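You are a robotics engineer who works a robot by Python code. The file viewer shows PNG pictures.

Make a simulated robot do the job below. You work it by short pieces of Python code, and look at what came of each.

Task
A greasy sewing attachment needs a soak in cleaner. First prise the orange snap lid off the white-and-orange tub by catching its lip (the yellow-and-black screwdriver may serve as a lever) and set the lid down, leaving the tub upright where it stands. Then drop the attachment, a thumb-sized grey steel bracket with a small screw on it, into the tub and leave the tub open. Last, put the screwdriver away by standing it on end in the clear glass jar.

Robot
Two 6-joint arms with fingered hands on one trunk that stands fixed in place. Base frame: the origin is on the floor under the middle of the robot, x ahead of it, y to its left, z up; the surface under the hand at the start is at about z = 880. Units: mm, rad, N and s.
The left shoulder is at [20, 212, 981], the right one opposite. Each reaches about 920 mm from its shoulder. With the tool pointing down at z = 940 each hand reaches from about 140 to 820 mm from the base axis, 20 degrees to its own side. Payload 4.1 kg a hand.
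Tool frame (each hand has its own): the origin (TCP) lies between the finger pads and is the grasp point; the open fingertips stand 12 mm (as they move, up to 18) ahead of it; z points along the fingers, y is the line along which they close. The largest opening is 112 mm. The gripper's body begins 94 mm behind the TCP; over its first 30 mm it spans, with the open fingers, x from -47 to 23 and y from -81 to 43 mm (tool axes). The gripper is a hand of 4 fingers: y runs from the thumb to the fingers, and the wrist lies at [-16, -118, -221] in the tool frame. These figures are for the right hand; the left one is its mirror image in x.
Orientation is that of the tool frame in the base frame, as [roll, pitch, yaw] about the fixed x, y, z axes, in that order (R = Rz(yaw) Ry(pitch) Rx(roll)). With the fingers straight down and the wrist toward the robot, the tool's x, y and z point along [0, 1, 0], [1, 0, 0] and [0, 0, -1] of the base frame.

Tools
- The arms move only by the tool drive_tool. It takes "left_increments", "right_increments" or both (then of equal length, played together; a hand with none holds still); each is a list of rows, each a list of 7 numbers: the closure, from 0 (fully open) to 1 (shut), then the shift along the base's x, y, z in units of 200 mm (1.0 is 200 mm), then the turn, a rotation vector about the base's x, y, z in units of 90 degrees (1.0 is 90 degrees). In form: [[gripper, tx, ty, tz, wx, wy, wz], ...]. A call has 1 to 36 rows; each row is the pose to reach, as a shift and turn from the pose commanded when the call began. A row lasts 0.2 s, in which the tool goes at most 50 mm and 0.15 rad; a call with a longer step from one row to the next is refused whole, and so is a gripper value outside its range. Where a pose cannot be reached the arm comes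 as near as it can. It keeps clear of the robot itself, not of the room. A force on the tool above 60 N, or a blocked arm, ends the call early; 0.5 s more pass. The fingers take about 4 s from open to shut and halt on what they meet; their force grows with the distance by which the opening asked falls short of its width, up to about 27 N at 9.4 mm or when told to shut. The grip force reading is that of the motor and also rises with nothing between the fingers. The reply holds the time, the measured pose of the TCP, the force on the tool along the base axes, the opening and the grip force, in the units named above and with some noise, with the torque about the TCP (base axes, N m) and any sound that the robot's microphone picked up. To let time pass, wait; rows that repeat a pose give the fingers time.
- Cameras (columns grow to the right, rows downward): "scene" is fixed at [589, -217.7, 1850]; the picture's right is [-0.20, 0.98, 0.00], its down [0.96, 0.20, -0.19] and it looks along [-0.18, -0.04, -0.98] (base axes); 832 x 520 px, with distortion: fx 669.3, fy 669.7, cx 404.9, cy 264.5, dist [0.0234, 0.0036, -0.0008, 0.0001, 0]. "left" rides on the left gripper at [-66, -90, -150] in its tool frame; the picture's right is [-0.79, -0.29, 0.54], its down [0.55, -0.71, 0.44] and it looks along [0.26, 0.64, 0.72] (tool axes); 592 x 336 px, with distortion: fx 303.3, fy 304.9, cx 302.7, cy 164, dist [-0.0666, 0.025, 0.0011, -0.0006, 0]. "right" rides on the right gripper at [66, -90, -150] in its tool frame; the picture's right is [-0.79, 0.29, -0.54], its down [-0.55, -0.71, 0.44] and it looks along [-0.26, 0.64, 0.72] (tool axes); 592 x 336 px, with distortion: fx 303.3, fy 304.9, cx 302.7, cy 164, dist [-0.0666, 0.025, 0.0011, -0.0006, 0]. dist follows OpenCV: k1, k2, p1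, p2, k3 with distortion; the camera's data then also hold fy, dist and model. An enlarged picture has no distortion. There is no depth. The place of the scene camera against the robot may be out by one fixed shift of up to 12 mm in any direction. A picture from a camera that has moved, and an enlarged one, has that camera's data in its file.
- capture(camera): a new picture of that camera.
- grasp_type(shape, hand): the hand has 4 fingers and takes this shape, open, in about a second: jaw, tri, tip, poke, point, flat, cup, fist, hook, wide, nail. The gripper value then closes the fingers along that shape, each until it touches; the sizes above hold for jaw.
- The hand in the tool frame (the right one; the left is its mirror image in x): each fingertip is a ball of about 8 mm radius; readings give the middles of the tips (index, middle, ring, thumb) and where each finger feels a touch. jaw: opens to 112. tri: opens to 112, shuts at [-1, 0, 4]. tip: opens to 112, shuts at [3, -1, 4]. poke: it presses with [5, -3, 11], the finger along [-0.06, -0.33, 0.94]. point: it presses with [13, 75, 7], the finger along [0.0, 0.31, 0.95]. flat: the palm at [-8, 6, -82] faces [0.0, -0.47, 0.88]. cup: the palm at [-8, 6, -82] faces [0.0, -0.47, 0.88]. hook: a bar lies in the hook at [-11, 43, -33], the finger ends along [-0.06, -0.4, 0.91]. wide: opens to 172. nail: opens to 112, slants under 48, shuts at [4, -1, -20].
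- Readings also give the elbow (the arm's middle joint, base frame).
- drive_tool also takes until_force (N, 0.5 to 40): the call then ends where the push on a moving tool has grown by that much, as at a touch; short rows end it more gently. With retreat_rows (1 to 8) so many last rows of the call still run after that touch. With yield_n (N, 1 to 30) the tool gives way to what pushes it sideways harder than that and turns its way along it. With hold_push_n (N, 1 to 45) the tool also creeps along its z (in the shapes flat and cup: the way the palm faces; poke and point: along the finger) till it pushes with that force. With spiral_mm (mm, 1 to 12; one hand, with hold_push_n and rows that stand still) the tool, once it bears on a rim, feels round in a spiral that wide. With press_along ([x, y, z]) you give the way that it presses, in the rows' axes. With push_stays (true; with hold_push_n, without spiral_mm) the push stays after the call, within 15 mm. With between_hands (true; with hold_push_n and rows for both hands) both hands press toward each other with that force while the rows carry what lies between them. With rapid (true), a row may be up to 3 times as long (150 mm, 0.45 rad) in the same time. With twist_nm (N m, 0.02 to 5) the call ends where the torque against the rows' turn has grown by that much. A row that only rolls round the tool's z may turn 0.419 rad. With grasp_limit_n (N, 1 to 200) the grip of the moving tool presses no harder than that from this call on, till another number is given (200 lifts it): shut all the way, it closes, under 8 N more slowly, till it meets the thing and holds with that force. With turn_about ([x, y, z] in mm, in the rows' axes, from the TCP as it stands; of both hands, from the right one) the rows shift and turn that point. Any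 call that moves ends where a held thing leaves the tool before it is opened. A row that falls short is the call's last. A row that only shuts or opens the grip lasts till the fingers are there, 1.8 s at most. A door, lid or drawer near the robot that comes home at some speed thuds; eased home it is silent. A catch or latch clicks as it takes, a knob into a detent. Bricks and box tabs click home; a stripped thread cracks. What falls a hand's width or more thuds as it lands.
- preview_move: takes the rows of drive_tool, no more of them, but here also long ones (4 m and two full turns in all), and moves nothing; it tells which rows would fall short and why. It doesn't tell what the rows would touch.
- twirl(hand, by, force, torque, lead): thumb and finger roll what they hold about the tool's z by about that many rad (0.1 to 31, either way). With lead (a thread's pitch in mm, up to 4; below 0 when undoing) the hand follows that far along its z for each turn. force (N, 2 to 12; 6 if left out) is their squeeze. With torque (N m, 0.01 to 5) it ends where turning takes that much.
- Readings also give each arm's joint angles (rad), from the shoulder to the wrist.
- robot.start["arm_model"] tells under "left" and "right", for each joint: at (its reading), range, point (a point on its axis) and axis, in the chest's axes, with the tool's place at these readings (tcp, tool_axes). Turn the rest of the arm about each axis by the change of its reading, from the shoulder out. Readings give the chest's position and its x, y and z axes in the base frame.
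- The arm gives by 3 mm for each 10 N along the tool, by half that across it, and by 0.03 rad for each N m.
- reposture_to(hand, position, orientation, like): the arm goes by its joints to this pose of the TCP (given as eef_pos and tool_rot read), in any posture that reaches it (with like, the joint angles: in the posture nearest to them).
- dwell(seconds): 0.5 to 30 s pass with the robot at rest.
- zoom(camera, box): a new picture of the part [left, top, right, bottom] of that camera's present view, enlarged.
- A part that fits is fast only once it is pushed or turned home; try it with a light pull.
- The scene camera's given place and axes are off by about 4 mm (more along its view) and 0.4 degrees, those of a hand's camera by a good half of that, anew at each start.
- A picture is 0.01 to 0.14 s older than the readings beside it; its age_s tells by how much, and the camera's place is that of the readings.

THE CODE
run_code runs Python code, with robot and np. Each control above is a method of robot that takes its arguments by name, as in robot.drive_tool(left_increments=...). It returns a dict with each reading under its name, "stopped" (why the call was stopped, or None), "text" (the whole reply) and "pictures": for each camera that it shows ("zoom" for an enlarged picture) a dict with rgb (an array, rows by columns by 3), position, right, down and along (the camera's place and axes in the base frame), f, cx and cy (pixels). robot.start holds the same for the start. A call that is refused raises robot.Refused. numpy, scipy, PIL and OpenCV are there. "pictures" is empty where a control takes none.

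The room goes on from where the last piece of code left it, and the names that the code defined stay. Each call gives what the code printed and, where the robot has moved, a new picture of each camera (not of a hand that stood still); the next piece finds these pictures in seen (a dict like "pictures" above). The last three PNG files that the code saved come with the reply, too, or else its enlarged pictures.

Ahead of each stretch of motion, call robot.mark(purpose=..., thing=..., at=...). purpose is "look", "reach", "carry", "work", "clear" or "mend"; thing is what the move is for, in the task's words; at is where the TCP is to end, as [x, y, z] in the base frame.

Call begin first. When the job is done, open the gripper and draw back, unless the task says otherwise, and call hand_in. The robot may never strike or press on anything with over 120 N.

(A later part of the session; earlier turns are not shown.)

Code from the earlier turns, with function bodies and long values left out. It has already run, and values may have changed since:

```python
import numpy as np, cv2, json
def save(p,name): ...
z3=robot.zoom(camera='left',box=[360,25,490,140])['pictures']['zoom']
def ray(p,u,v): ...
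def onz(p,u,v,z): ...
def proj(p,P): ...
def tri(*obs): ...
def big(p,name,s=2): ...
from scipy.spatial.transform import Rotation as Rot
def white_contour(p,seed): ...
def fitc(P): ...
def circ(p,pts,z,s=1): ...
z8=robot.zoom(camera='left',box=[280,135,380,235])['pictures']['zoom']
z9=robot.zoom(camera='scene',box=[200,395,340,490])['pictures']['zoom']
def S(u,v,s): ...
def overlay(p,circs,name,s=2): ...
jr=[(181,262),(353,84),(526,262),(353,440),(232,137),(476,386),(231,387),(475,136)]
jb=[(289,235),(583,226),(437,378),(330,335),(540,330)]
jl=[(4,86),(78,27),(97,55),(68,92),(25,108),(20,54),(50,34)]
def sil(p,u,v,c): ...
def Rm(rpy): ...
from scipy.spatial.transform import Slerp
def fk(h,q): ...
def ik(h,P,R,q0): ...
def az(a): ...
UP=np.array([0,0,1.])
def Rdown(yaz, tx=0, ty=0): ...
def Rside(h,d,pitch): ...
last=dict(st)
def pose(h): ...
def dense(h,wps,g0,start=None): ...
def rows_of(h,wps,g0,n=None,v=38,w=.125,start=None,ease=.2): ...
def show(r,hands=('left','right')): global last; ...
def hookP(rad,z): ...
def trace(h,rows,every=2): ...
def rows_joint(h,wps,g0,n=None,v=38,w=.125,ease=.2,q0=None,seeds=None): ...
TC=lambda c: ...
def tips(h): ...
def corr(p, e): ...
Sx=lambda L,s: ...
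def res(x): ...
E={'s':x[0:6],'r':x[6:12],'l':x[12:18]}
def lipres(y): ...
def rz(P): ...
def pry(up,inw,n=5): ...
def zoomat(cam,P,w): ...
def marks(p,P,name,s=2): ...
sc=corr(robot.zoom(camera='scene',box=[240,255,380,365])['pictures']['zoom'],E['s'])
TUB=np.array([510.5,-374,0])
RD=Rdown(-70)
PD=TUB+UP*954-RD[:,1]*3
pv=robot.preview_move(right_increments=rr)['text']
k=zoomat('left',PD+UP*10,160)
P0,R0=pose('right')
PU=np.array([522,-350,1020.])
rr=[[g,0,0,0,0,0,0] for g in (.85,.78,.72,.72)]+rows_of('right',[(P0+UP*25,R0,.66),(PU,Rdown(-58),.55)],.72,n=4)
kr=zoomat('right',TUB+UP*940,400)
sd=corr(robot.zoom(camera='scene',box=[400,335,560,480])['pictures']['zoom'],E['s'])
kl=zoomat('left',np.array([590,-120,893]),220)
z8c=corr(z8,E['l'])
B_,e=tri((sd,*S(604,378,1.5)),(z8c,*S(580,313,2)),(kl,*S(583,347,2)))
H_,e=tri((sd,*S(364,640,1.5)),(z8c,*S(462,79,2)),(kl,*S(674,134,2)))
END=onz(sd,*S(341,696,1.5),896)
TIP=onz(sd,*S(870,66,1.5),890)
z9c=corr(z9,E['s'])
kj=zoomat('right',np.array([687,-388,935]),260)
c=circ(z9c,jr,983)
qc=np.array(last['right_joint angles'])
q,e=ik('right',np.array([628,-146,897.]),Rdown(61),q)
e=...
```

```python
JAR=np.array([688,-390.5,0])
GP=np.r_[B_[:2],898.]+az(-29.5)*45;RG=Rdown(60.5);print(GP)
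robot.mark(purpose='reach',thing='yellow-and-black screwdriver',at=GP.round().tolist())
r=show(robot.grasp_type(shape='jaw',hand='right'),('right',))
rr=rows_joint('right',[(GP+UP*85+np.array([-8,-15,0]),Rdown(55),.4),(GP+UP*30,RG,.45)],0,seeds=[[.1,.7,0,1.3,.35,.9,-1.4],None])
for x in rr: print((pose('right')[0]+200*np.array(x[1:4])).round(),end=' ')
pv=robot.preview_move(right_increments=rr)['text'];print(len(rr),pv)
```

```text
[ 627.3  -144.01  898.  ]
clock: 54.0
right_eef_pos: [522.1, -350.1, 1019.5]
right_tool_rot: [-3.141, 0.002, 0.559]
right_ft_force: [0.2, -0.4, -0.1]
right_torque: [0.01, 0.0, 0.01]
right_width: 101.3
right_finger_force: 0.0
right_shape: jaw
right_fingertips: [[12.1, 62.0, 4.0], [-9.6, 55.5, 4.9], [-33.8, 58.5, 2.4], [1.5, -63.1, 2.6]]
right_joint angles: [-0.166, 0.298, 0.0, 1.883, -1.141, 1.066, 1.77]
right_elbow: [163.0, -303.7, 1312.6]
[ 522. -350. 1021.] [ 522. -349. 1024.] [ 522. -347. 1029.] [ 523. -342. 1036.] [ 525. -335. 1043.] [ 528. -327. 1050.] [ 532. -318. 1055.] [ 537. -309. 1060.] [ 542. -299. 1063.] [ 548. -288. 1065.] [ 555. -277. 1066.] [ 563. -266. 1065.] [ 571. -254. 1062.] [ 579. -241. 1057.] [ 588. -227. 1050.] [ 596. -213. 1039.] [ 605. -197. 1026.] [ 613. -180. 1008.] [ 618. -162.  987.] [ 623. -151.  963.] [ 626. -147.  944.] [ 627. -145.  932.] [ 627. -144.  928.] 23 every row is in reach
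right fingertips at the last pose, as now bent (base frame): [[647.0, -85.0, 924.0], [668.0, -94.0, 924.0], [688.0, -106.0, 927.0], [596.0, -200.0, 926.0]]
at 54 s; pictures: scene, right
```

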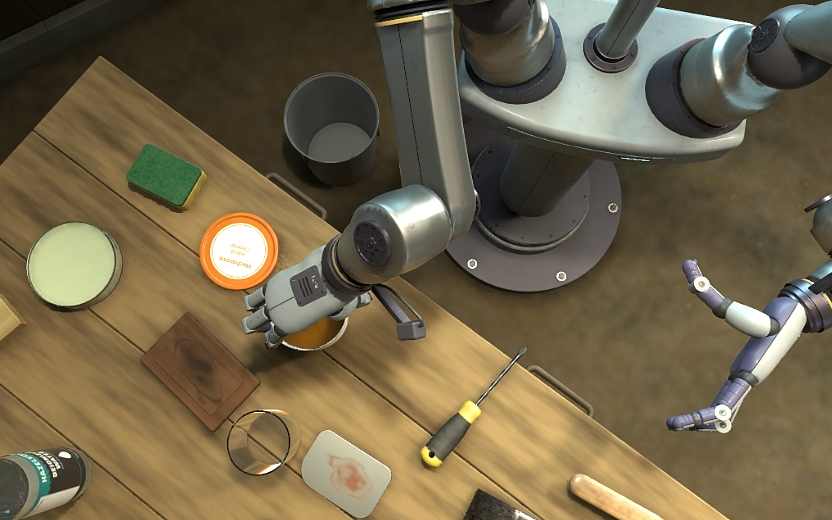

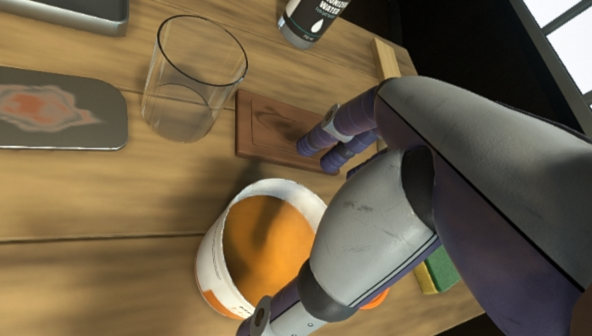

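```python
r2=rows_of('right',[(GP+UP*70+np.array([-6,-12,0]),Rdown(56),.4),(GP+UP*25,RG,.45)],0)
pv=robot.preview_move(right_increments=r2)['text'];print(len(r2),pv);trace('right',r2,3)
use=r2 if pv.startswith('every row') else rr
r=show(robot.drive_tool(right_increments=use),('right',))
print(tips('right'))
kr=zoomat('right',GP,420);marks(kr,np.r_[[B_,H_,GP-UP*3],tips('right')],'k.png')
kl=zoomat('left',GP+UP*20,220);marks(kl,np.r_[[B_,H_,GP-UP*3],tips('right')],'k2.png')
```

```text
22 every row is in reach
right fingertips at the last pose, as now bent (base frame): [[647.0, -85.0, 919.0], [668.0, -94.0, 919.0], [688.0, -106.0, 923.0], [596.0, -200.0, 921.0]]
0 [ 523. -349. 1019.] [-0.17  0.3   0.    1.89 -1.15  1.05  1.76] 0.0 [[162.0, -308.0, 1314.0], [445.0, -259.0, 1241.0]]
3 [ 531. -333. 1019.] [-0.16  0.27  0.    1.92 -1.17  0.92  1.62] 0.0 [[154.0, -311.0, 1316.0], [437.0, -260.0, 1241.0]]
6 [ 547. -303. 1018.] [-0.15  0.26  0.    1.94 -1.14  0.69  1.29] 0.0 [[149.0, -314.0, 1317.0], [432.0, -269.0, 1239.0]]
9 [ 563. -270. 1014.] [-0.15  0.29  0.    1.86 -0.9   0.52  0.78] 0.0 [[161.0, -311.0, 1314.0], [445.0, -279.0, 1235.0]]
12 [ 582. -234. 1006.] [-0.16  0.38  0.    1.66 -0.39  0.53  0.02] 0.0 [[191.0, -299.0, 1302.0], [474.0, -286.0, 1227.0]]
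15 [ 602. -194.  991.] [-0.15  0.53  0.    1.39  0.01  0.73 -0.61] 0.0 [[237.0, -284.0, 1277.0], [520.0, -281.0, 1212.0]]
18 [ 623. -152.  960.] [-0.15  0.72  0.    1.12  0.19  0.95 -1.  ] 0.0 [[290.0, -260.0, 1235.0], [574.0, -261.0, 1181.0]]
21 [ 627. -144.  923.] [-0.14  0.78  0.    1.12  0.22  0.91 -1.08] 0.0 [[305.0, -257.0, 1219.0], [583.0, -255.0, 1144.0]]
clock: 61.7
right_eef_pos: [627.7, -144.8, 923.5]
right_tool_rot: [3.141, 0.0, 2.622]
right_ft_force: [0.0, 0.0, -0.4]
right_torque: [-0.02, -0.02, 0.01]
right_width: 62.3
right_finger_force: 0.1
right_shape: jaw
right_fingertips: [[10.3, 37.7, 4.1], [-11.0, 38.1, 4.2], [-32.3, 39.3, -0.1], [-0.5, -39.9, 3.9]]
right_joint angles: [-0.134, 0.78, 0.0, 1.126, 0.225, 0.913, -1.08]
right_elbow: [304.2, -256.7, 1219.8]
right joints allow a turn about the tool's z of: [0.524, -0.524]
[[ 637.48 -106.96  919.42]
 [ 656.17 -117.19  919.32]
 [ 675.25 -126.72  923.62]
 [ 608.32 -179.68  919.58]]
at 62 s; pictures: scene, right, k.png, k2.png
```

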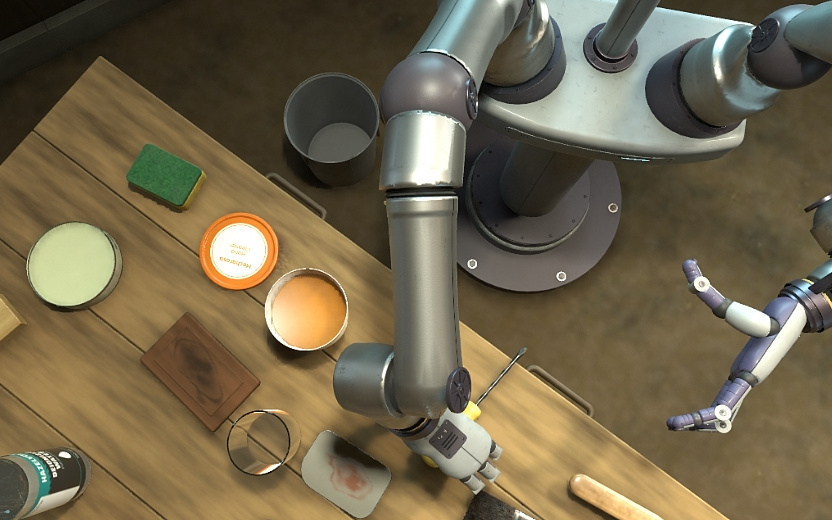

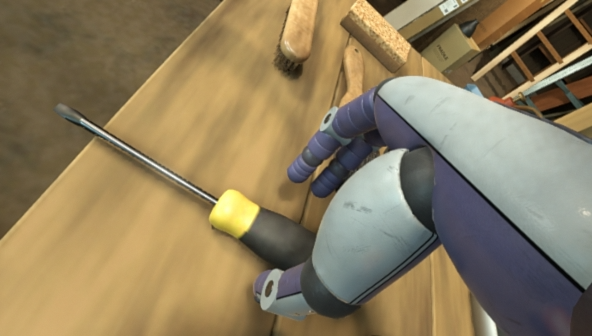

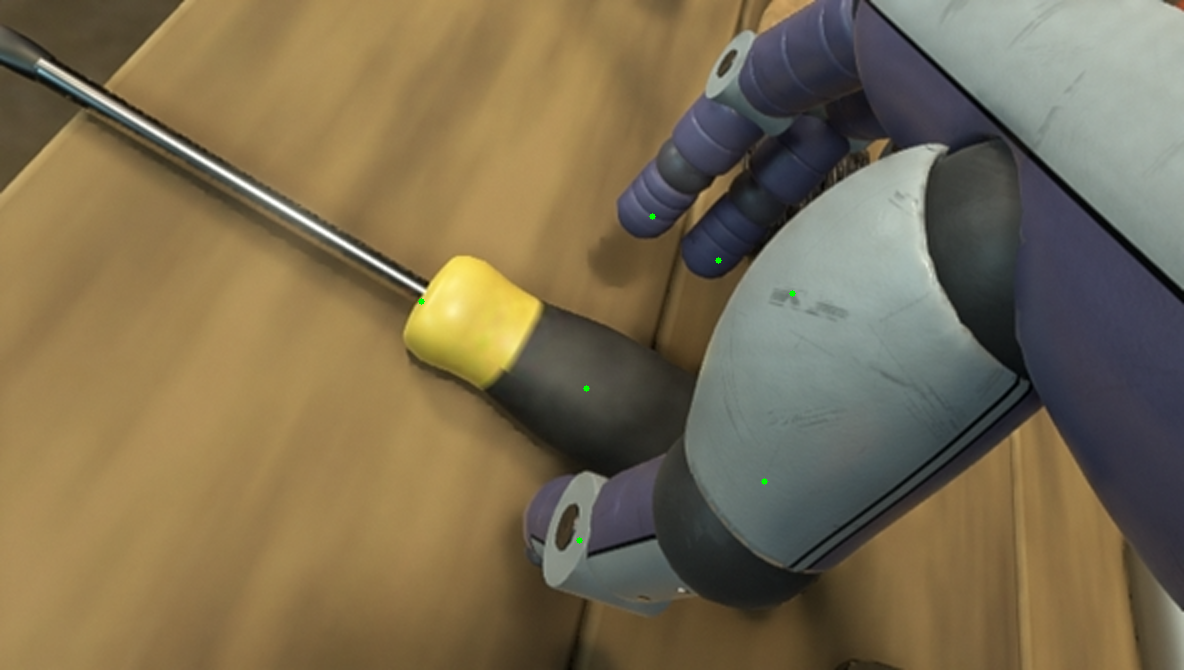

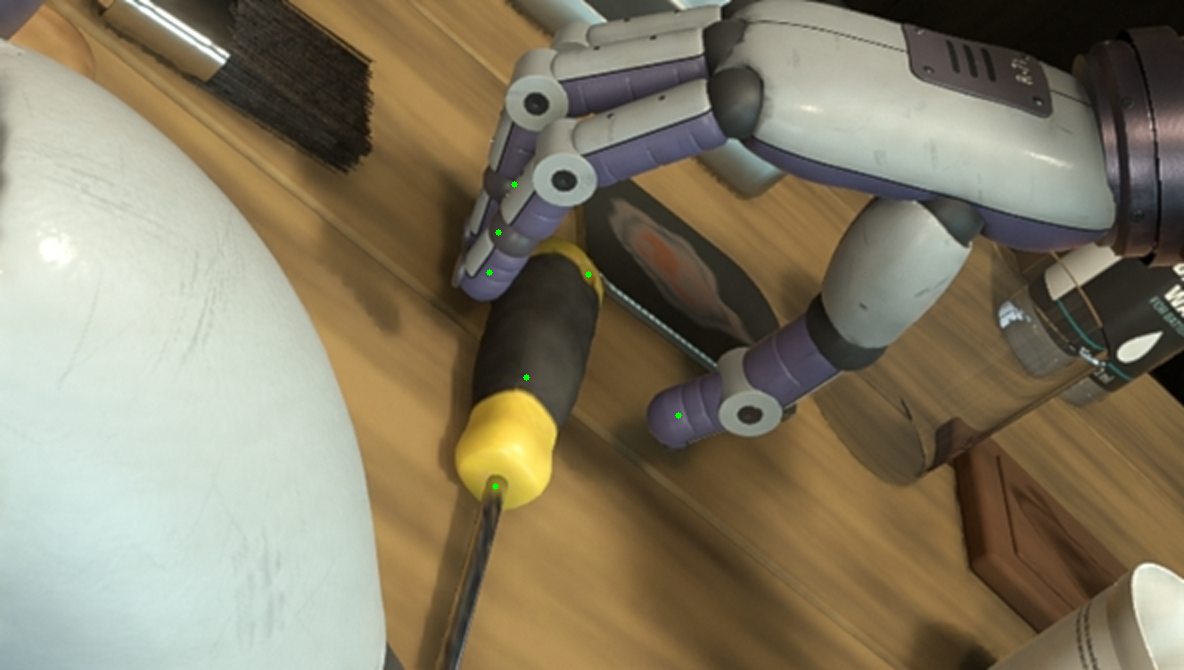

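```python
GP2=GP+az(-29.5)*2-UP*2
rr=rows_of('right',[(GP2,RG,.55)],.45,n=4)
for g in (.61,.67,.73,.79,.85,.9,.9): rr.append([g]+rr[-1][1:])
r=show(robot.drive_tool(right_increments=rr,grasp_limit_n=20),('right',))
if not r['stopped'] and 22<r['right_width']<38:
    robot.mark(purpose='carry',thing='yellow-and-black screwdriver',at=[735,-395,1032])
    r=show(robot.drive_tool(right_increments=[[.9,0,0,z/200,0,0,0] for z in (5,16,32,45)]),('right',))
cr=corr(robot.capture(camera='right')['pictures']['right'],E['r']);big(cr,'k.png')
kl=zoomat('left',np.array([560,-105,935]),330);big(kl,'k2.png')
sd=corr(robot.zoom(camera='scene',box=[400,335,560,480])['pictures']['zoom'],E['s']);big(sd,'s1.png',1.5)
```

```text
clock: 65.3
right_eef_pos: [628.8, -145.5, 896.1]
right_tool_rot: [3.141, -0.002, 2.628]
right_ft_force: [-0.5, 0.7, 0.6]
right_mean force: [-0.12, -0.14, 0.06]
right_torque: [0.03, 0.01, 0.0]
right_width: 27.3
right_finger_force: 20.5
right_shape: jaw
right_fingertips: [[7.9, 20.7, 3.5], [-10.9, 23.4, 4.3], [-29.7, 22.5, -0.2], [-0.3, -20.6, 3.1]]
right_touch: [[6.9, 16.3, 5.0], [-11.2, 16.9, 4.0], [-30.0, 15.9, 0.4], [0.3, -15.7, 2.0]]
right_joint angles: [-0.117, 0.808, 0.0, 1.157, 0.246, 0.864, -1.127]
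right_elbow: [311.6, -261.2, 1207.0]
right joints allow a turn about the tool's z of: [0.349, -0.524]
clock: 66.6
right_eef_pos: [629.6, -144.5, 941.0]
right_tool_rot: [3.141, 0.0, 2.628]
right_ft_force: [-0.4, -0.1, -0.8]
right_torque: [0.0, -0.03, 0.01]
right_width: 27.6
right_finger_force: 20.0
right_shape: jaw
right_fingertips: [[7.9, 20.7, 3.5], [-10.9, 23.4, 4.3], [-29.7, 22.5, -0.2], [-0.3, -20.6, 3.1]]
right_touch: [[7.3, 15.6, 4.2], [-11.1, 16.5, 3.6], [-29.6, 16.0, 0.7], [-0.7, -15.5, 1.4]]
right_joint angles: [-0.145, 0.773, 0.0, 1.08, 0.215, 0.965, -1.063]
right_elbow: [302.0, -258.3, 1222.7]
right joints allow a turn about the tool's z of: [0.524, -0.524]
at 67 s; pictures: scene, right, k.png, k2.png, s1.png
```

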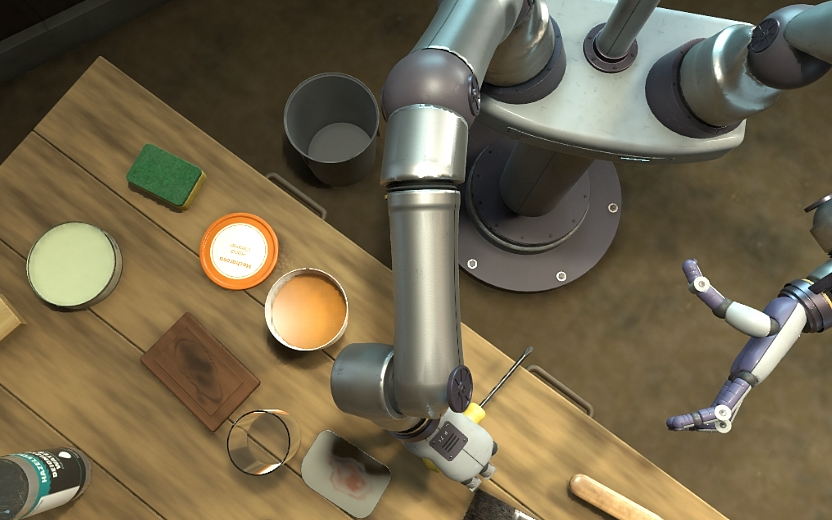

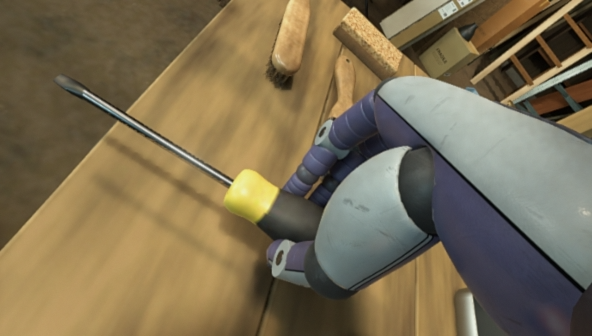

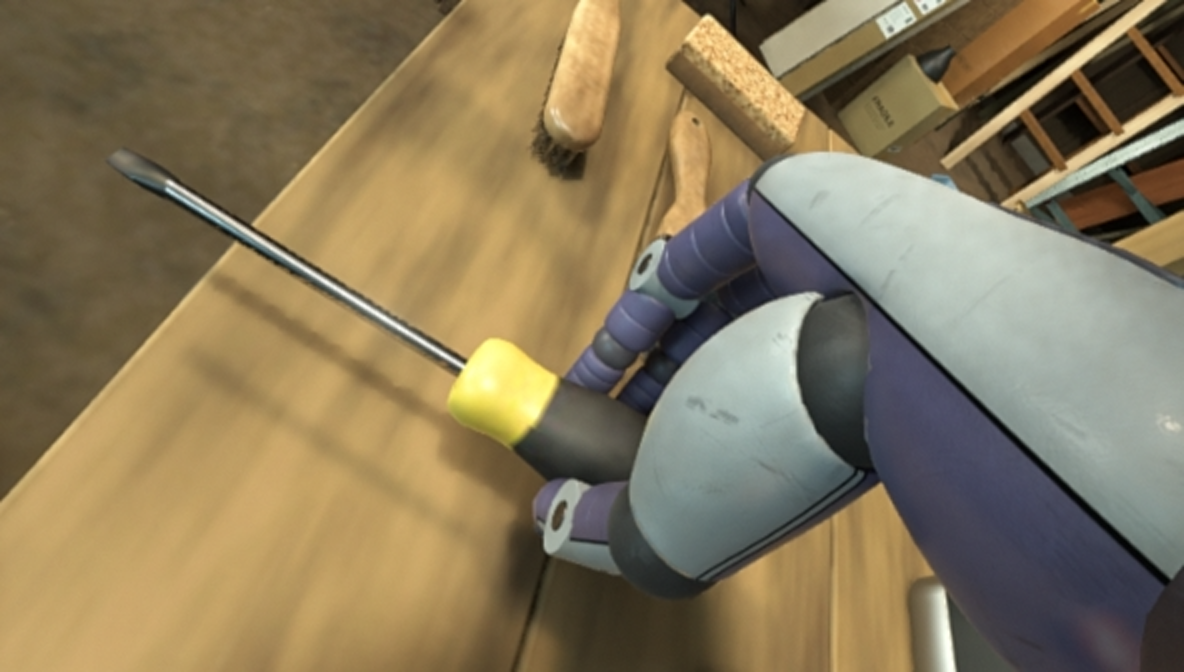

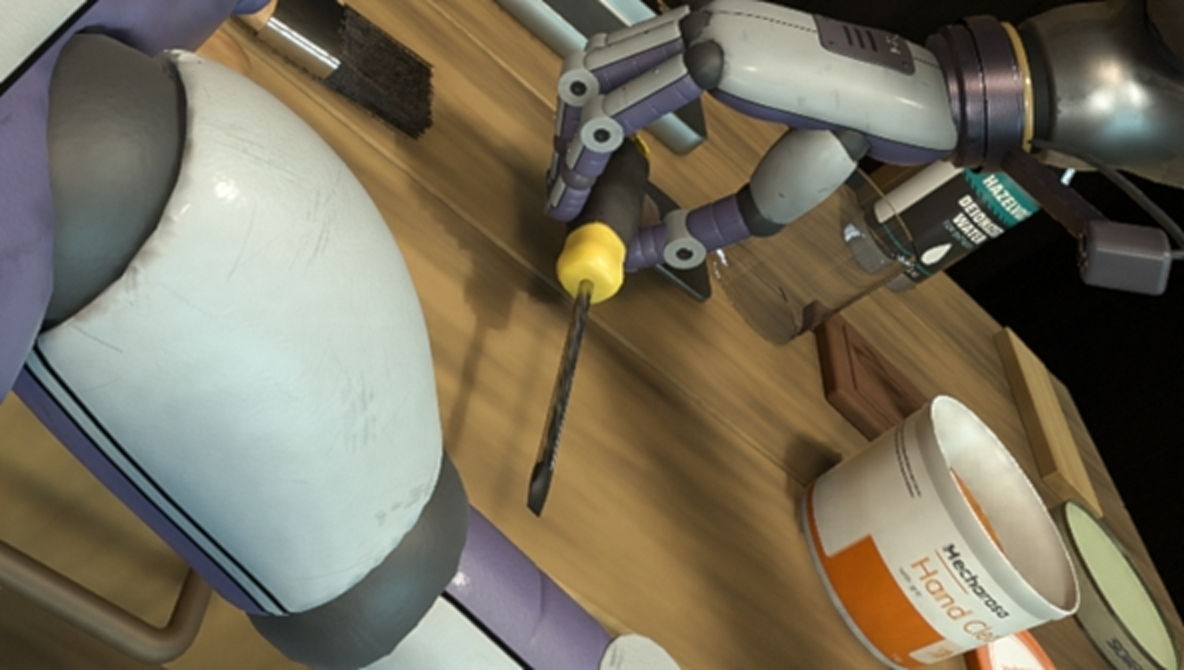

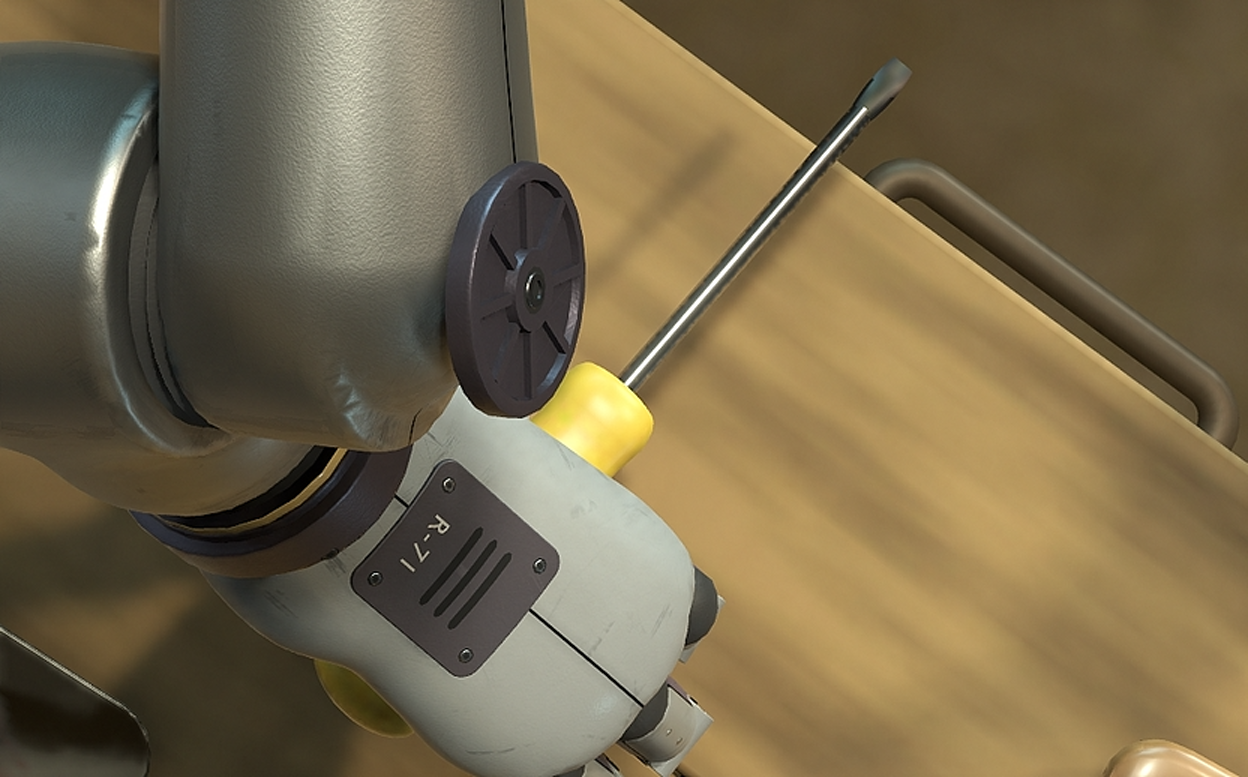

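```python
P0,R0=pose('right')
T_,e=tri((sd,*S(903,65,1.5)),(cr,*S(116,154,2)),(kl,*S(533,510,2)));tT=R0.T@(T_-P0);print(tT,e)
Bb,e=tri((sd,*S(626,388,1.5)),(kl,*S(585,287,2)));bT=R0.T@(Bb-P0);print(bT,e)
axT=(tT-bT)/np.linalg.norm(tT-bT);print(axT)
dJ=-5;lean=17
Rn=Rdown(dJ+90,0,-(90-lean));want=-UP*np.cos(np.radians(lean))-az(dJ)*np.sin(np.radians(lean))
a=Rn@axT;c=np.cross(a,want);RJ=Rot.from_rotvec(c/np.linalg.norm(c)*np.arcsin(np.linalg.norm(c))).as_matrix()@Rn
PJ=lambda z,off=0: JAR+az(dJ)*off+UP*z-RJ@tT
print(PJ(1005),PJ(885),'cam',PJ(885)+RJ@[66,-90,-150])
rr=rows_joint('right',[(PJ(1020)+np.array([-4,18,0]),RJ,.9),(PJ(995),RJ,.9)],.9,seeds=[[.3,.4,0,1.6,-1.4,-.7,-.7],None],v=34,w=.115)
for x in rr:
    R=Rot.from_rotvec(np.array(x[4:])*np.pi/2).as_matrix()@R0;P=P0+200*np.array(x[1:4]);print(P.round(),'tip',(P+R@tT).round(),'cam',(P+R@[66,-90,-150]).round())
trace('right',rr,2)
pv=robot.preview_move(right_increments=rr)['text'];print(len(rr),pv)
```

```text
[155.05   4.74  14.2 ] [0.5, 0.8, 0.4]
[46.46  1.6   6.28] [0.3, 0.3]
[1.   0.03 0.07]
[ 730.59 -394.48 1154.78] [ 730.59 -394.48 1034.78] cam [ 560.36 -471.64 1029.88]
[ 631. -147.  941.] tip [499. -66. 926.] cam [ 529. -191. 1091.]
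[ 637. -154.  943.] tip [506. -71. 924.] cam [ 531. -194. 1092.]
[ 645. -167.  945.] tip [518. -80. 921.] cam [ 535. -199. 1093.]
[ 657. -184.  950.] tip [535. -92. 918.] cam [ 540. -206. 1094.]
[ 672. -205.  958.] tip [ 557. -109.  916.] cam [ 547. -215. 1097.]
[ 689. -231.  970.] tip [ 583. -130.  917.] cam [ 555. -226. 1101.]
[ 706. -256.  985.] tip [ 610. -152.  920.] cam [ 564. -237. 1106.]
[ 722. -280. 1003.] tip [ 636. -175.  926.] cam [ 573. -249. 1112.]
[ 737. -302. 1024.] tip [ 662. -197.  936.] cam [ 581. -261. 1119.]
[ 751. -322. 1047.] tip [ 687. -219.  950.] cam [ 589. -273. 1127.]
[ 764. -340. 1073.] tip [ 711. -239.  967.] cam [ 597. -285. 1136.]
[ 776. -355. 1101.] tip [ 734. -258.  986.] cam [ 604. -296. 1146.]
[ 785. -368. 1131.] tip [ 755. -275. 1010.] cam [ 610. -307. 1158.]
[ 793. -376. 1163.] tip [ 773. -289. 1035.] cam [ 616. -318. 1171.]
[ 799. -379. 1196.] tip [ 788. -299. 1063.] cam [ 620. -328. 1184.]
[ 802. -376. 1226.] tip [ 798. -304. 1088.] cam [ 622. -336. 1196.]
[ 801. -368. 1249.] tip [ 801. -304. 1107.] cam [ 621. -344. 1206.]
[ 798. -356. 1264.] tip [ 798. -301. 1118.] cam [ 618. -351. 1212.]
[ 791. -344. 1268.] tip [ 789. -298. 1119.] cam [ 613. -358. 1214.]
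[ 782. -333. 1262.] tip [ 775. -298. 1110.] cam [ 605. -368. 1211.]
[ 770. -327. 1246.] tip [ 755. -303. 1093.] cam [ 595. -380. 1204.]
[ 755. -330. 1221.] tip [ 730. -317. 1068.] cam [ 583. -399. 1193.]
[ 741. -344. 1195.] tip [ 706. -338. 1043.] cam [ 571. -421. 1180.]
[ 731. -363. 1178.] tip [ 691. -359. 1027.] cam [ 561. -441. 1170.]
[ 726. -380. 1167.] tip [ 683. -376. 1017.] cam [ 556. -457. 1163.]
[ 728. -388. 1155.] tip [ 685. -384. 1005.] cam [ 558. -465. 1150.]
[ 730. -393. 1147.] tip [ 687. -389.  997.] cam [ 560. -470. 1142.]
[ 731. -394. 1145.] tip [ 688. -391.  995.] cam [ 560. -472. 1140.]
0 [ 631. -147.  941.] [-0.14  0.77  0.    1.07  0.2   0.96 -1.05] 0.0 [[303.0, -256.0, 1222.0], [586.0, -257.0, 1163.0]]
2 [ 645. -167.  945.] [-0.14  0.77  0.    1.07  0.14  0.91 -1.01] 0.0 [[302.0, -258.0, 1223.0], [586.0, -264.0, 1170.0]]
4 [ 672. -205.  958.] [-0.12  0.75  0.    1.07  0.    0.82 -0.92] 0.0 [[298.0, -264.0, 1226.0], [585.0, -277.0, 1183.0]]
6 [ 706. -256.  985.] [-0.11  0.73  0.    1.07 -0.18  0.7  -0.81] 0.0 [[294.0, -271.0, 1229.0], [583.0, -294.0, 1201.0]]
8 [ 737. -302. 1024.] [-0.08  0.71  0.    1.07 -0.37  0.56 -0.69] 0.0 [[289.0, -279.0, 1233.0], [580.0, -311.0, 1220.0]]
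10 [ 764. -340. 1073.] [-0.06  0.69  0.    1.07 -0.57  0.42 -0.57] 0.0 [[284.0, -287.0, 1236.0], [575.0, -326.0, 1239.0]]
12 [ 785. -368. 1131.] [-0.03  0.66  0.    1.07 -0.79  0.26 -0.44] 0.0 [[278.0, -297.0, 1239.0], [570.0, -340.0, 1258.0]]
14 [ 799. -379. 1196.] [ 0.    0.64  0.    1.07 -1.05  0.07 -0.29] 0.0 [[272.0, -308.0, 1241.0], [562.0, -355.0, 1277.0]]
16 [ 801. -368. 1249.] [ 0.05  0.62  0.    1.07 -1.34 -0.15 -0.14] 0.0 [[264.0, -321.0, 1243.0], [554.0, -370.0, 1292.0]]
18 [ 791. -344. 1268.] [ 0.11  0.59  0.    1.08 -1.63 -0.38  0.  ] 0.0 [[257.0, -335.0, 1243.0], [545.0, -386.0, 1300.0]]
20 [ 770. -327. 1246.] [ 0.18  0.58  0.    1.08 -1.9  -0.61  0.12] 0.0 [[250.0, -352.0, 1241.0], [537.0, -407.0, 1297.0]]
22 [ 741. -344. 1195.] [ 0.29  0.57  0.    1.08 -2.11 -0.82  0.19] 0.0 [[243.0, -374.0, 1235.0], [527.0, -445.0, 1281.0]]
24 [ 726. -380. 1167.] [ 0.37  0.57  0.    1.08 -2.14 -0.89  0.2 ] 0.0 [[237.0, -390.0, 1228.0], [517.0, -479.0, 1266.0]]
26 [ 730. -393. 1147.] [ 0.39  0.6   0.    1.08 -2.11 -0.9   0.15] 0.0 [[242.0, -396.0, 1219.0], [521.0, -492.0, 1246.0]]
27 [ 731. -394. 1145.] [ 0.4   0.6   0.    1.08 -2.11 -0.9   0.14] 0.0 [[242.0, -397.0, 1218.0], [522.0, -494.0, 1243.0]]
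28 every row is in reach
right fingertips at the last pose, as now bent (base frame): [[732.0, -374.0, 1135.0], [739.0, -372.0, 1153.0], [742.0, -373.0, 1172.0], [731.0, -415.0, 1144.0]]
at 67 s; pictures: scene
```

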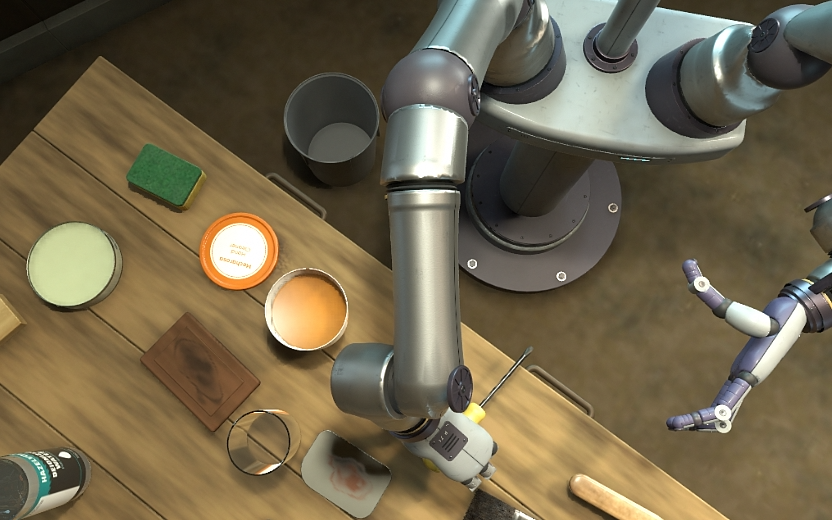

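```python
def jarR(d,lean):
    Rn=Rdown(d+90,0,-(90-lean));want=-UP*np.cos(np.radians(lean))-az(d)*np.sin(np.radians(lean))
    a=Rn@axT;c=np.cross(a,want);return Rot.from_rotvec(c/np.linalg.norm(c)*np.arcsin(np.linalg.norm(c))).as_matrix()@Rn
def carry(d):
    global dJ,RJ
    dJ=d;RJ=jarR(d,17);sl=Slerp([0,1],Rot.from_matrix([R0,RJ]))
    return [(np.array([660,-225,1060.]),sl(.4).as_matrix(),.9),(PJ(1018)+np.array([-12,40,0]),sl(.92).as_matrix(),.9),(PJ(1000),RJ,.9)]
for d in (-50,-60):
    w_=carry(d);rr=rows_of('right',w_+[(PJ(885),RJ,.9)],.9,v=34,w=.115);print(d);trace('right',rr,2)
    print('cam',PJ(885)+RJ@[66,-90,-150],robot.preview_move(right_increments=rr)['text'])
```

```text
-50
0 [ 630. -146.  945.] [-0.15  0.77  0.    1.08  0.2   0.96 -1.05] 0.0 [[301.0, -255.0, 1224.0], [584.0, -255.0, 1167.0]]
2 [ 637. -163.  976.] [-0.18  0.7   0.    1.13  0.09  0.89 -1.01] 0.0 [[283.0, -257.0, 1244.0], [569.0, -253.0, 1200.0]]
4 [ 651. -198. 1029.] [-0.22  0.59  0.    1.22 -0.13  0.78 -0.9 ] 0.0 [[253.0, -262.0, 1270.0], [543.0, -253.0, 1249.0]]
6 [ 665. -241. 1076.] [-0.23  0.51  0.    1.32 -0.4   0.64 -0.77] 0.0 [[227.0, -272.0, 1287.0], [519.0, -259.0, 1281.0]]
8 [ 678. -289. 1122.] [-0.21  0.44  0.    1.41 -0.73  0.51 -0.59] 0.0 [[206.0, -285.0, 1297.0], [501.0, -272.0, 1300.0]]
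10 [ 692. -343. 1159.] [-0.12  0.39  0.    1.5  -1.19  0.37 -0.29] 0.0 [[195.0, -306.0, 1299.0], [491.0, -295.0, 1302.0]]
12 [ 710. -406. 1163.] [ 0.1   0.4   0.    1.54 -2.08  0.2   0.44] 0.0 [[198.0, -341.0, 1284.0], [494.0, -334.0, 1269.0]]
14 [ 715. -423. 1105.] [ 0.23  0.46  0.    1.52 -2.86  0.19  1.16] 0.0 [[212.0, -363.0, 1265.0], [497.0, -346.0, 1204.0]]
16 [ 715. -423. 1052.] [ 0.24  0.51  0.    1.59 -2.86  0.31  1.17] 9.1 [[229.0, -365.0, 1252.0], [504.0, -337.0, 1158.0]]
18 [ 715. -423. 1035.] [ 0.25  0.54  0.    1.61 -2.86  0.34  1.17] 12.0 [[235.0, -365.0, 1246.0], [506.0, -334.0, 1143.0]]
cam [ 540.37 -357.62 1029.88] right hand would fall short: row 16, 17, 18, 19 (row 16: joint 4 at its end (1 is at the shoulder); short by 11.0 mm and 0.017 rad; another posture of the arm reaches the last pose)
right fingertips at the last pose, as now bent (base frame): [[731.0, -411.0, 1025.0], [737.0, -414.0, 1043.0], [739.0, -417.0, 1062.0], [701.0, -439.0, 1034.0]]
-60
0 [ 630. -146.  945.] [-0.15  0.77  0.    1.08  0.2   0.96 -1.05] 0.0 [[302.0, -255.0, 1224.0], [584.0, -255.0, 1167.0]]
2 [ 637. -160.  973.] [-0.18  0.71  0.    1.13  0.09  0.9  -0.98] 0.0 [[285.0, -255.0, 1242.0], [571.0, -251.0, 1198.0]]
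4 [ 649. -192. 1022.] [-0.23  0.61  0.    1.21 -0.16  0.79 -0.83] 0.0 [[257.0, -257.0, 1267.0], [547.0, -245.0, 1245.0]]
6 [ 662. -231. 1067.] [-0.25  0.53  0.    1.31 -0.46  0.68 -0.64] 0.0 [[233.0, -264.0, 1284.0], [526.0, -243.0, 1278.0]]
8 [ 673. -277. 1111.] [-0.24  0.47  0.    1.41 -0.82  0.6  -0.41] 0.0 [[214.0, -276.0, 1295.0], [509.0, -248.0, 1299.0]]
10 [ 683. -328. 1149.] [-0.18  0.42  0.    1.48 -1.22  0.53 -0.15] 0.0 [[203.0, -292.0, 1298.0], [498.0, -262.0, 1307.0]]
12 [ 697. -388. 1168.] [-0.05  0.41  0.    1.53 -1.73  0.46  0.22] 0.0 [[203.0, -315.0, 1291.0], [499.0, -288.0, 1287.0]]
14 [ 709. -428. 1132.] [ 0.1   0.46  0.    1.58 -2.24  0.44  0.66] 0.0 [[216.0, -339.0, 1273.0], [508.0, -314.0, 1230.0]]
16 [ 709. -428. 1071.] [ 0.17  0.51  0.    1.65 -2.54  0.49  0.95] 0.0 [[230.0, -351.0, 1258.0], [508.0, -314.0, 1170.0]]
18 [ 709. -428. 1039.] [ 0.2   0.54  0.    1.68 -2.65  0.53  1.06] 0.0 [[239.0, -356.0, 1248.0], [508.0, -314.0, 1137.0]]
19 [ 709. -428. 1035.] [ 0.2   0.55  0.    1.68 -2.66  0.54  1.07] 0.0 [[240.0, -357.0, 1247.0], [508.0, -314.0, 1133.0]]
cam [ 548.32 -332.49 1029.88] every row is in reach
right fingertips at the last pose, as now bent (base frame): [[726.0, -418.0, 1025.0], [732.0, -423.0, 1043.0], [733.0, -426.0, 1062.0], [692.0, -440.0, 1034.0]]
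at 67 s; pictures: scene
```

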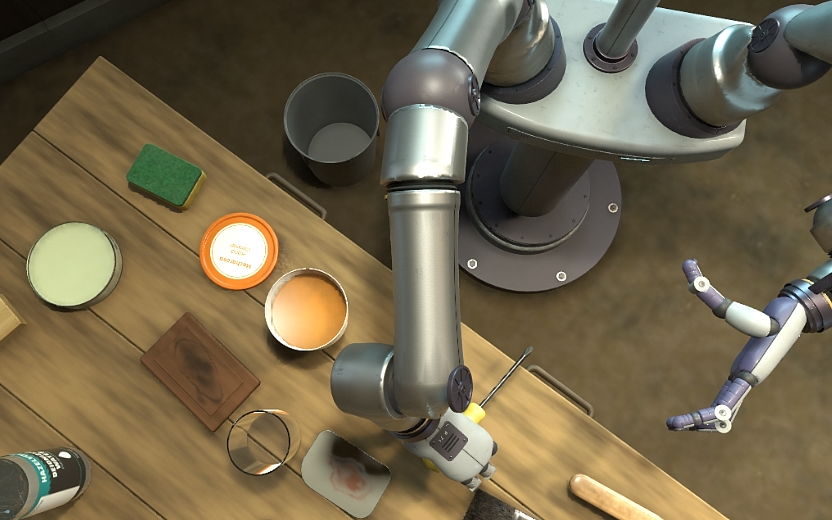

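```python
w_=carry(-65);w_[-1]=(PJ(990),RJ,.9);rr=rows_of('right',w_,.9,v=32,w=.11)
for x in rr:
    R=Rot.from_rotvec(np.array(x[4:])*np.pi/2).as_matrix()@R0;P=P0+200*np.array(x[1:4]);print((P+R@tT).round(),end=' ')
pv=robot.preview_move(right_increments=rr)['text'];print(len(rr),pv)
assert pv.startswith('every row')
robot.mark(purpose='carry',thing='yellow-and-black screwdriver',at=PJ(885).round().tolist())
r=show(robot.drive_tool(right_increments=rr),('right',))
def sdpts():
    P,R=pose('right');return np.array([P+R@tT,P+R@bT])
def ring(z,r_): t=np.linspace(0,2*np.pi,16,endpoint=False);return JAR+np.c_[r_*np.cos(t),r_*np.sin(t),z+0*t]
print(sdpts())
cr=corr(robot.capture(camera='right')['pictures']['right'],E['r']);marks(cr,np.r_[sdpts(),ring(980,39)],'k.png')
kl=zoomat('left',JAR+UP*1000,220);marks(kl,np.r_[sdpts(),ring(980,39)],'k2.png')
ks=zoomat('scene',JAR+UP*1000,220);marks(ks,np.r_[sdpts(),ring(980,39)],'k3.png',1.5)
```

```text
[498. -65. 929.] [503. -69. 934.] [512. -77. 942.] [524. -89. 953.] [ 537. -104.  962.] [ 550. -122.  970.] [ 564. -143.  978.] [ 579. -166.  986.] [ 593. -192.  996.] [ 607. -219. 1005.] [ 622. -250. 1014.] [ 638. -283. 1021.] [ 654. -319. 1024.] [ 671. -354. 1018.] [ 681. -375. 1003.] [ 686. -387.  993.] [ 688. -390.  990.] 17 every row is in reach
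right fingertips at the last pose, as now bent (base frame): [[724.0, -421.0, 1130.0], [729.0, -426.0, 1148.0], [730.0, -430.0, 1167.0], [688.0, -441.0, 1139.0]]
clock: 70.3
right_eef_pos: [705.2, -430.0, 1139.5]
right_tool_rot: [-3.056, 1.197, 2.097]
right_ft_force: [0.5, 0.4, -1.5]
right_torque: [-0.01, 0.03, 0.02]
right_width: 27.0
right_finger_force: 19.8
right_shape: jaw
right_fingertips: [[7.9, 20.7, 3.5], [-10.9, 23.4, 4.3], [-29.7, 22.5, -0.2], [-0.3, -20.6, 3.1]]
right_touch: [[7.3, 15.7, 4.8], [-11.6, 17.3, 3.7], [-30.3, 16.3, 0.9], [-0.2, -14.0, 1.6]]
right_joint angles: [0.047, 0.473, 0.0, 1.557, -2.08, 0.548, 0.545]
right_elbow: [222.5, -328.2, 1273.4]
right joints allow a turn about the tool's z of: [2.269, 0.0]
[[ 686.6  -390.99  989.84]
 [ 700.58 -419.95 1093.92]]
at 70 s; pictures: scene, right, k.png, k2.png, k3.png
```

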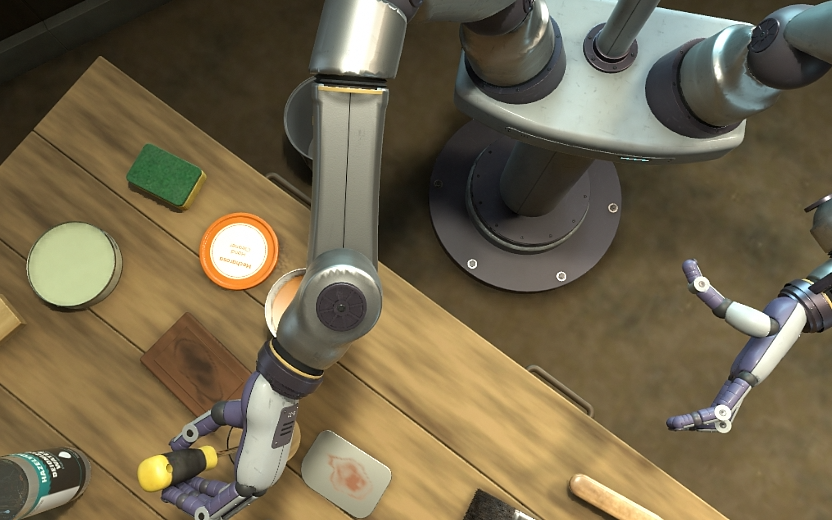

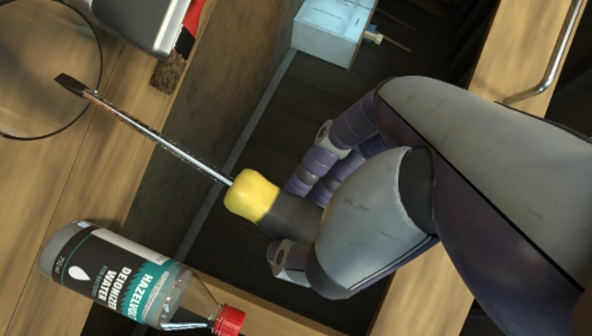

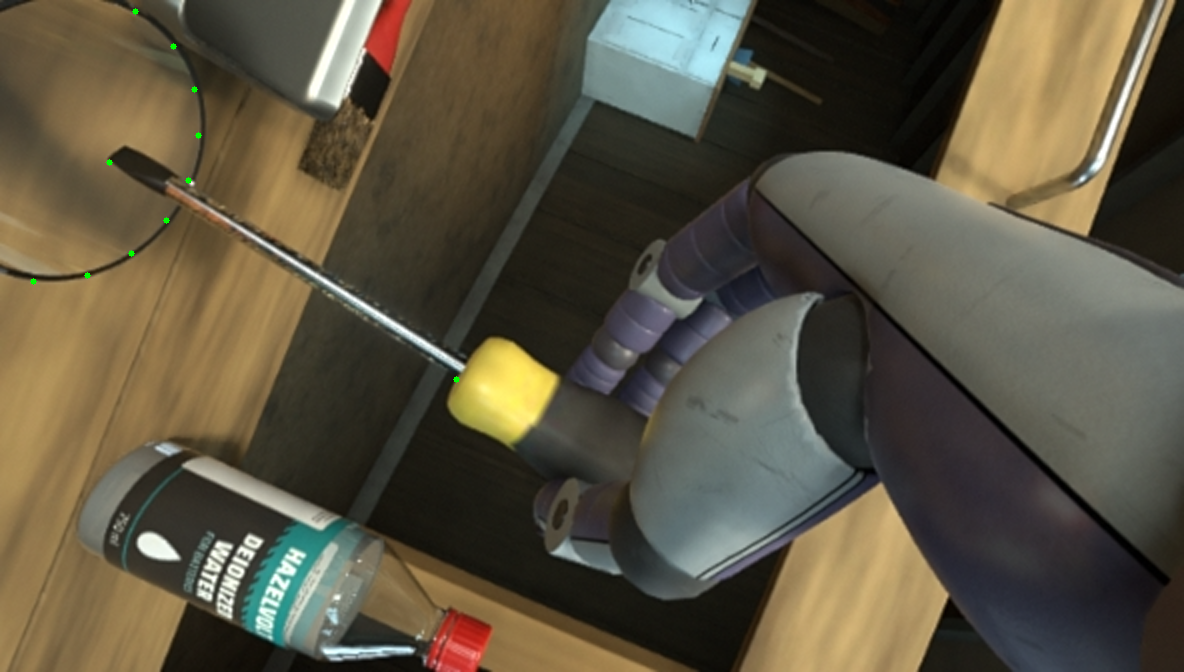

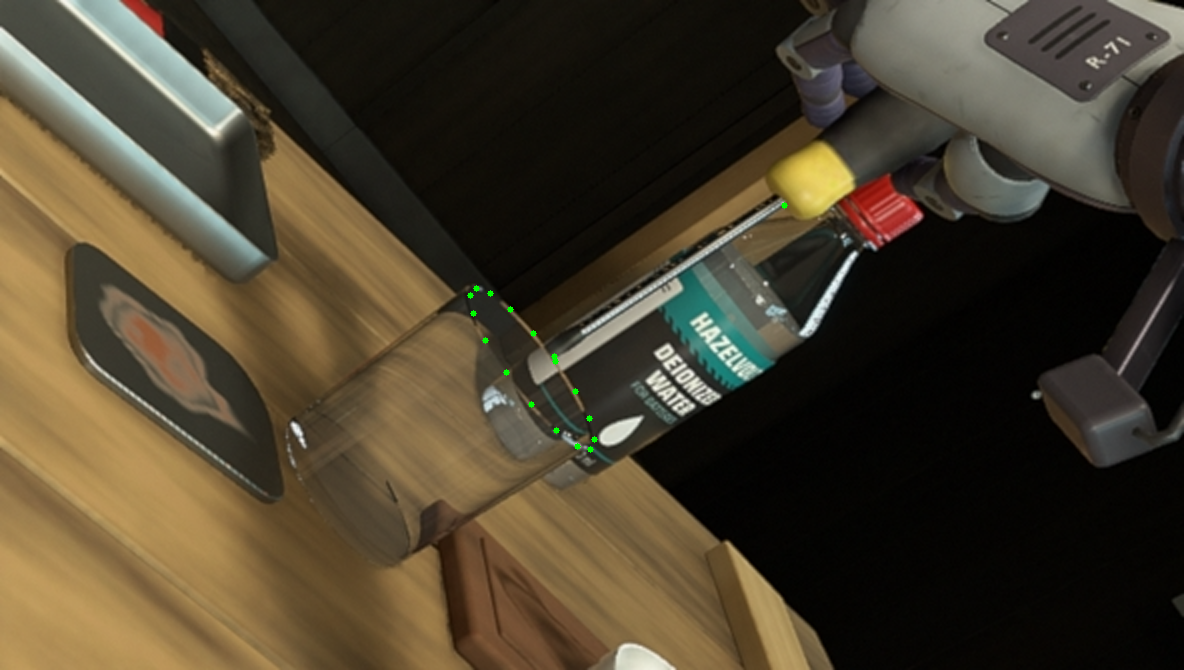

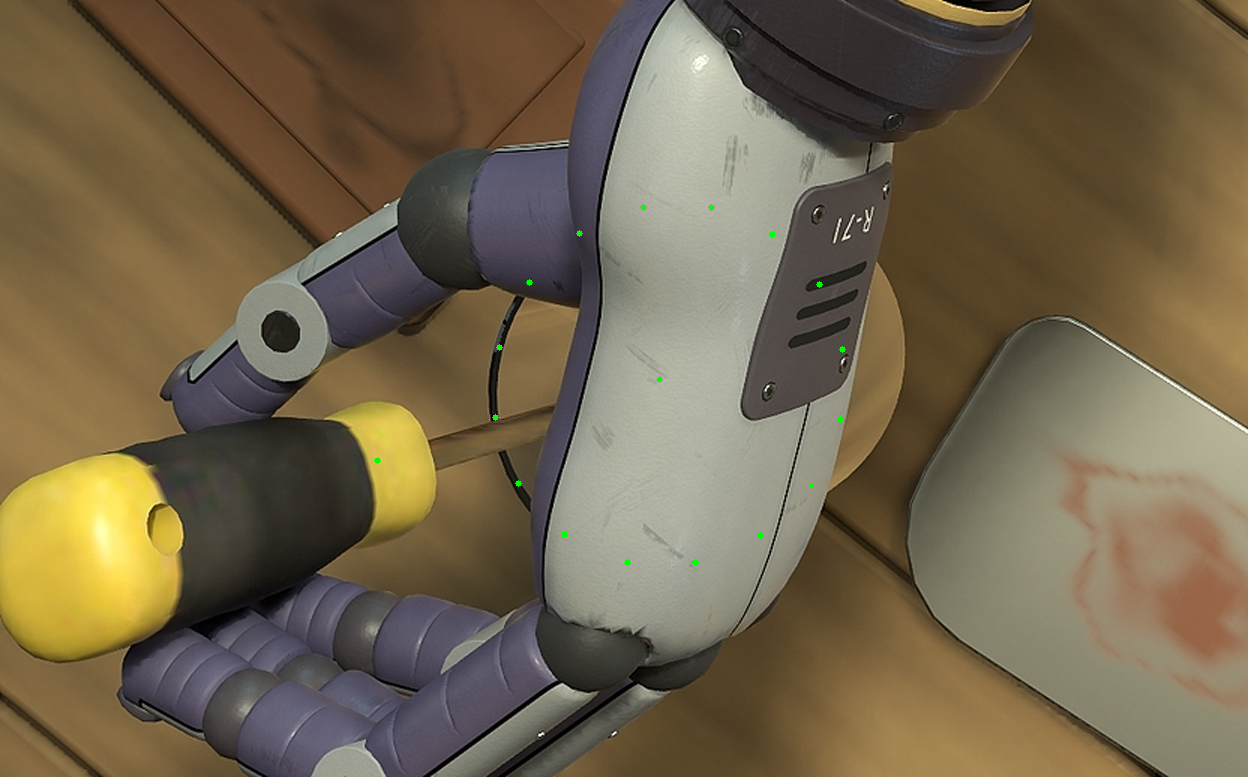

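```python
rr=rows_of('right',[(PJ(898,2),RJ,.9)],.9,n=6)
pv=robot.preview_move(right_increments=rr)['text'];print(pv)
assert pv.startswith('every row')
r=show(robot.drive_tool(right_increments=rr),('right',))
if not r['stopped']:
    r=show(robot.drive_tool(right_increments=[[.9,0,0,-z/200,0,0,0] for z in (3,6,9,11,13,15,17,19)],until_force=2.5),('right',))
print(sdpts())
kl=zoomat('left',JAR+UP*970,220);marks(kl,np.r_[sdpts(),ring(980,39)],'k2.png')
ks=zoomat('scene',JAR+UP*1000,220);marks(ks,np.r_[sdpts(),ring(980,39)],'k3.png',1.5)
```

```text
every row is in reach
right fingertips at the last pose, as now bent (base frame): [[725.0, -423.0, 1038.0], [731.0, -428.0, 1056.0], [731.0, -431.0, 1075.0], [689.0, -442.0, 1047.0]]
clock: 71.9
right_eef_pos: [706.6, -430.7, 1047.8]
right_tool_rot: [-3.08, 1.201, 2.075]
right_ft_force: [-0.2, -0.9, 0.1]
right_torque: [-0.03, -0.01, 0.0]
right_width: 27.0
right_finger_force: 20.1
right_shape: jaw
right_fingertips: [[7.9, 20.7, 3.5], [-10.9, 23.4, 4.3], [-29.7, 22.5, -0.2], [-0.3, -20.6, 3.1]]
right_touch: [[6.9, 16.4, 4.2], [-10.9, 16.3, 3.5], [-29.9, 16.4, 1.0], [-0.5, -13.8, 2.3]]
right_joint angles: [0.152, 0.552, 0.0, 1.682, -2.475, 0.616, 0.948]
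right_elbow: [244.7, -346.3, 1250.1]
right joints allow a turn about the tool's z of: [2.443, -0.175]
clock: 73.6
right_eef_pos: [706.5, -431.1, 1037.3]
right_tool_rot: [-3.08, 1.201, 2.075]
right_ft_force: [1.1, -0.6, 0.8]
right_torque: [-0.01, -0.03, 0.02]
right_width: 27.0
right_finger_force: 19.8
right_shape: jaw
right_fingertips: [[7.9, 20.7, 3.5], [-10.9, 23.4, 4.3], [-29.7, 22.5, -0.2], [-0.3, -20.6, 3.1]]
right_touch: [[7.1, 15.8, 4.8], [-10.4, 17.0, 4.2], [-30.4, 17.6, 1.0], [-1.3, -13.2, 2.3]]
right_joint angles: [0.162, 0.562, 0.0, 1.688, -2.505, 0.627, 0.979]
right_elbow: [245.5, -348.1, 1246.3]
right joints allow a turn about the tool's z of: [2.443, -0.175]
stopped in row 6 (right hand): the force on the tool changed by as much as was asked; the commanded pose now lies on the row's line, as far along as the tool got
[[ 689.32 -391.97  887.5 ]
 [ 702.31 -421.01  991.68]]
at 74 s; pictures: scene, right, k2.png, k3.png
```

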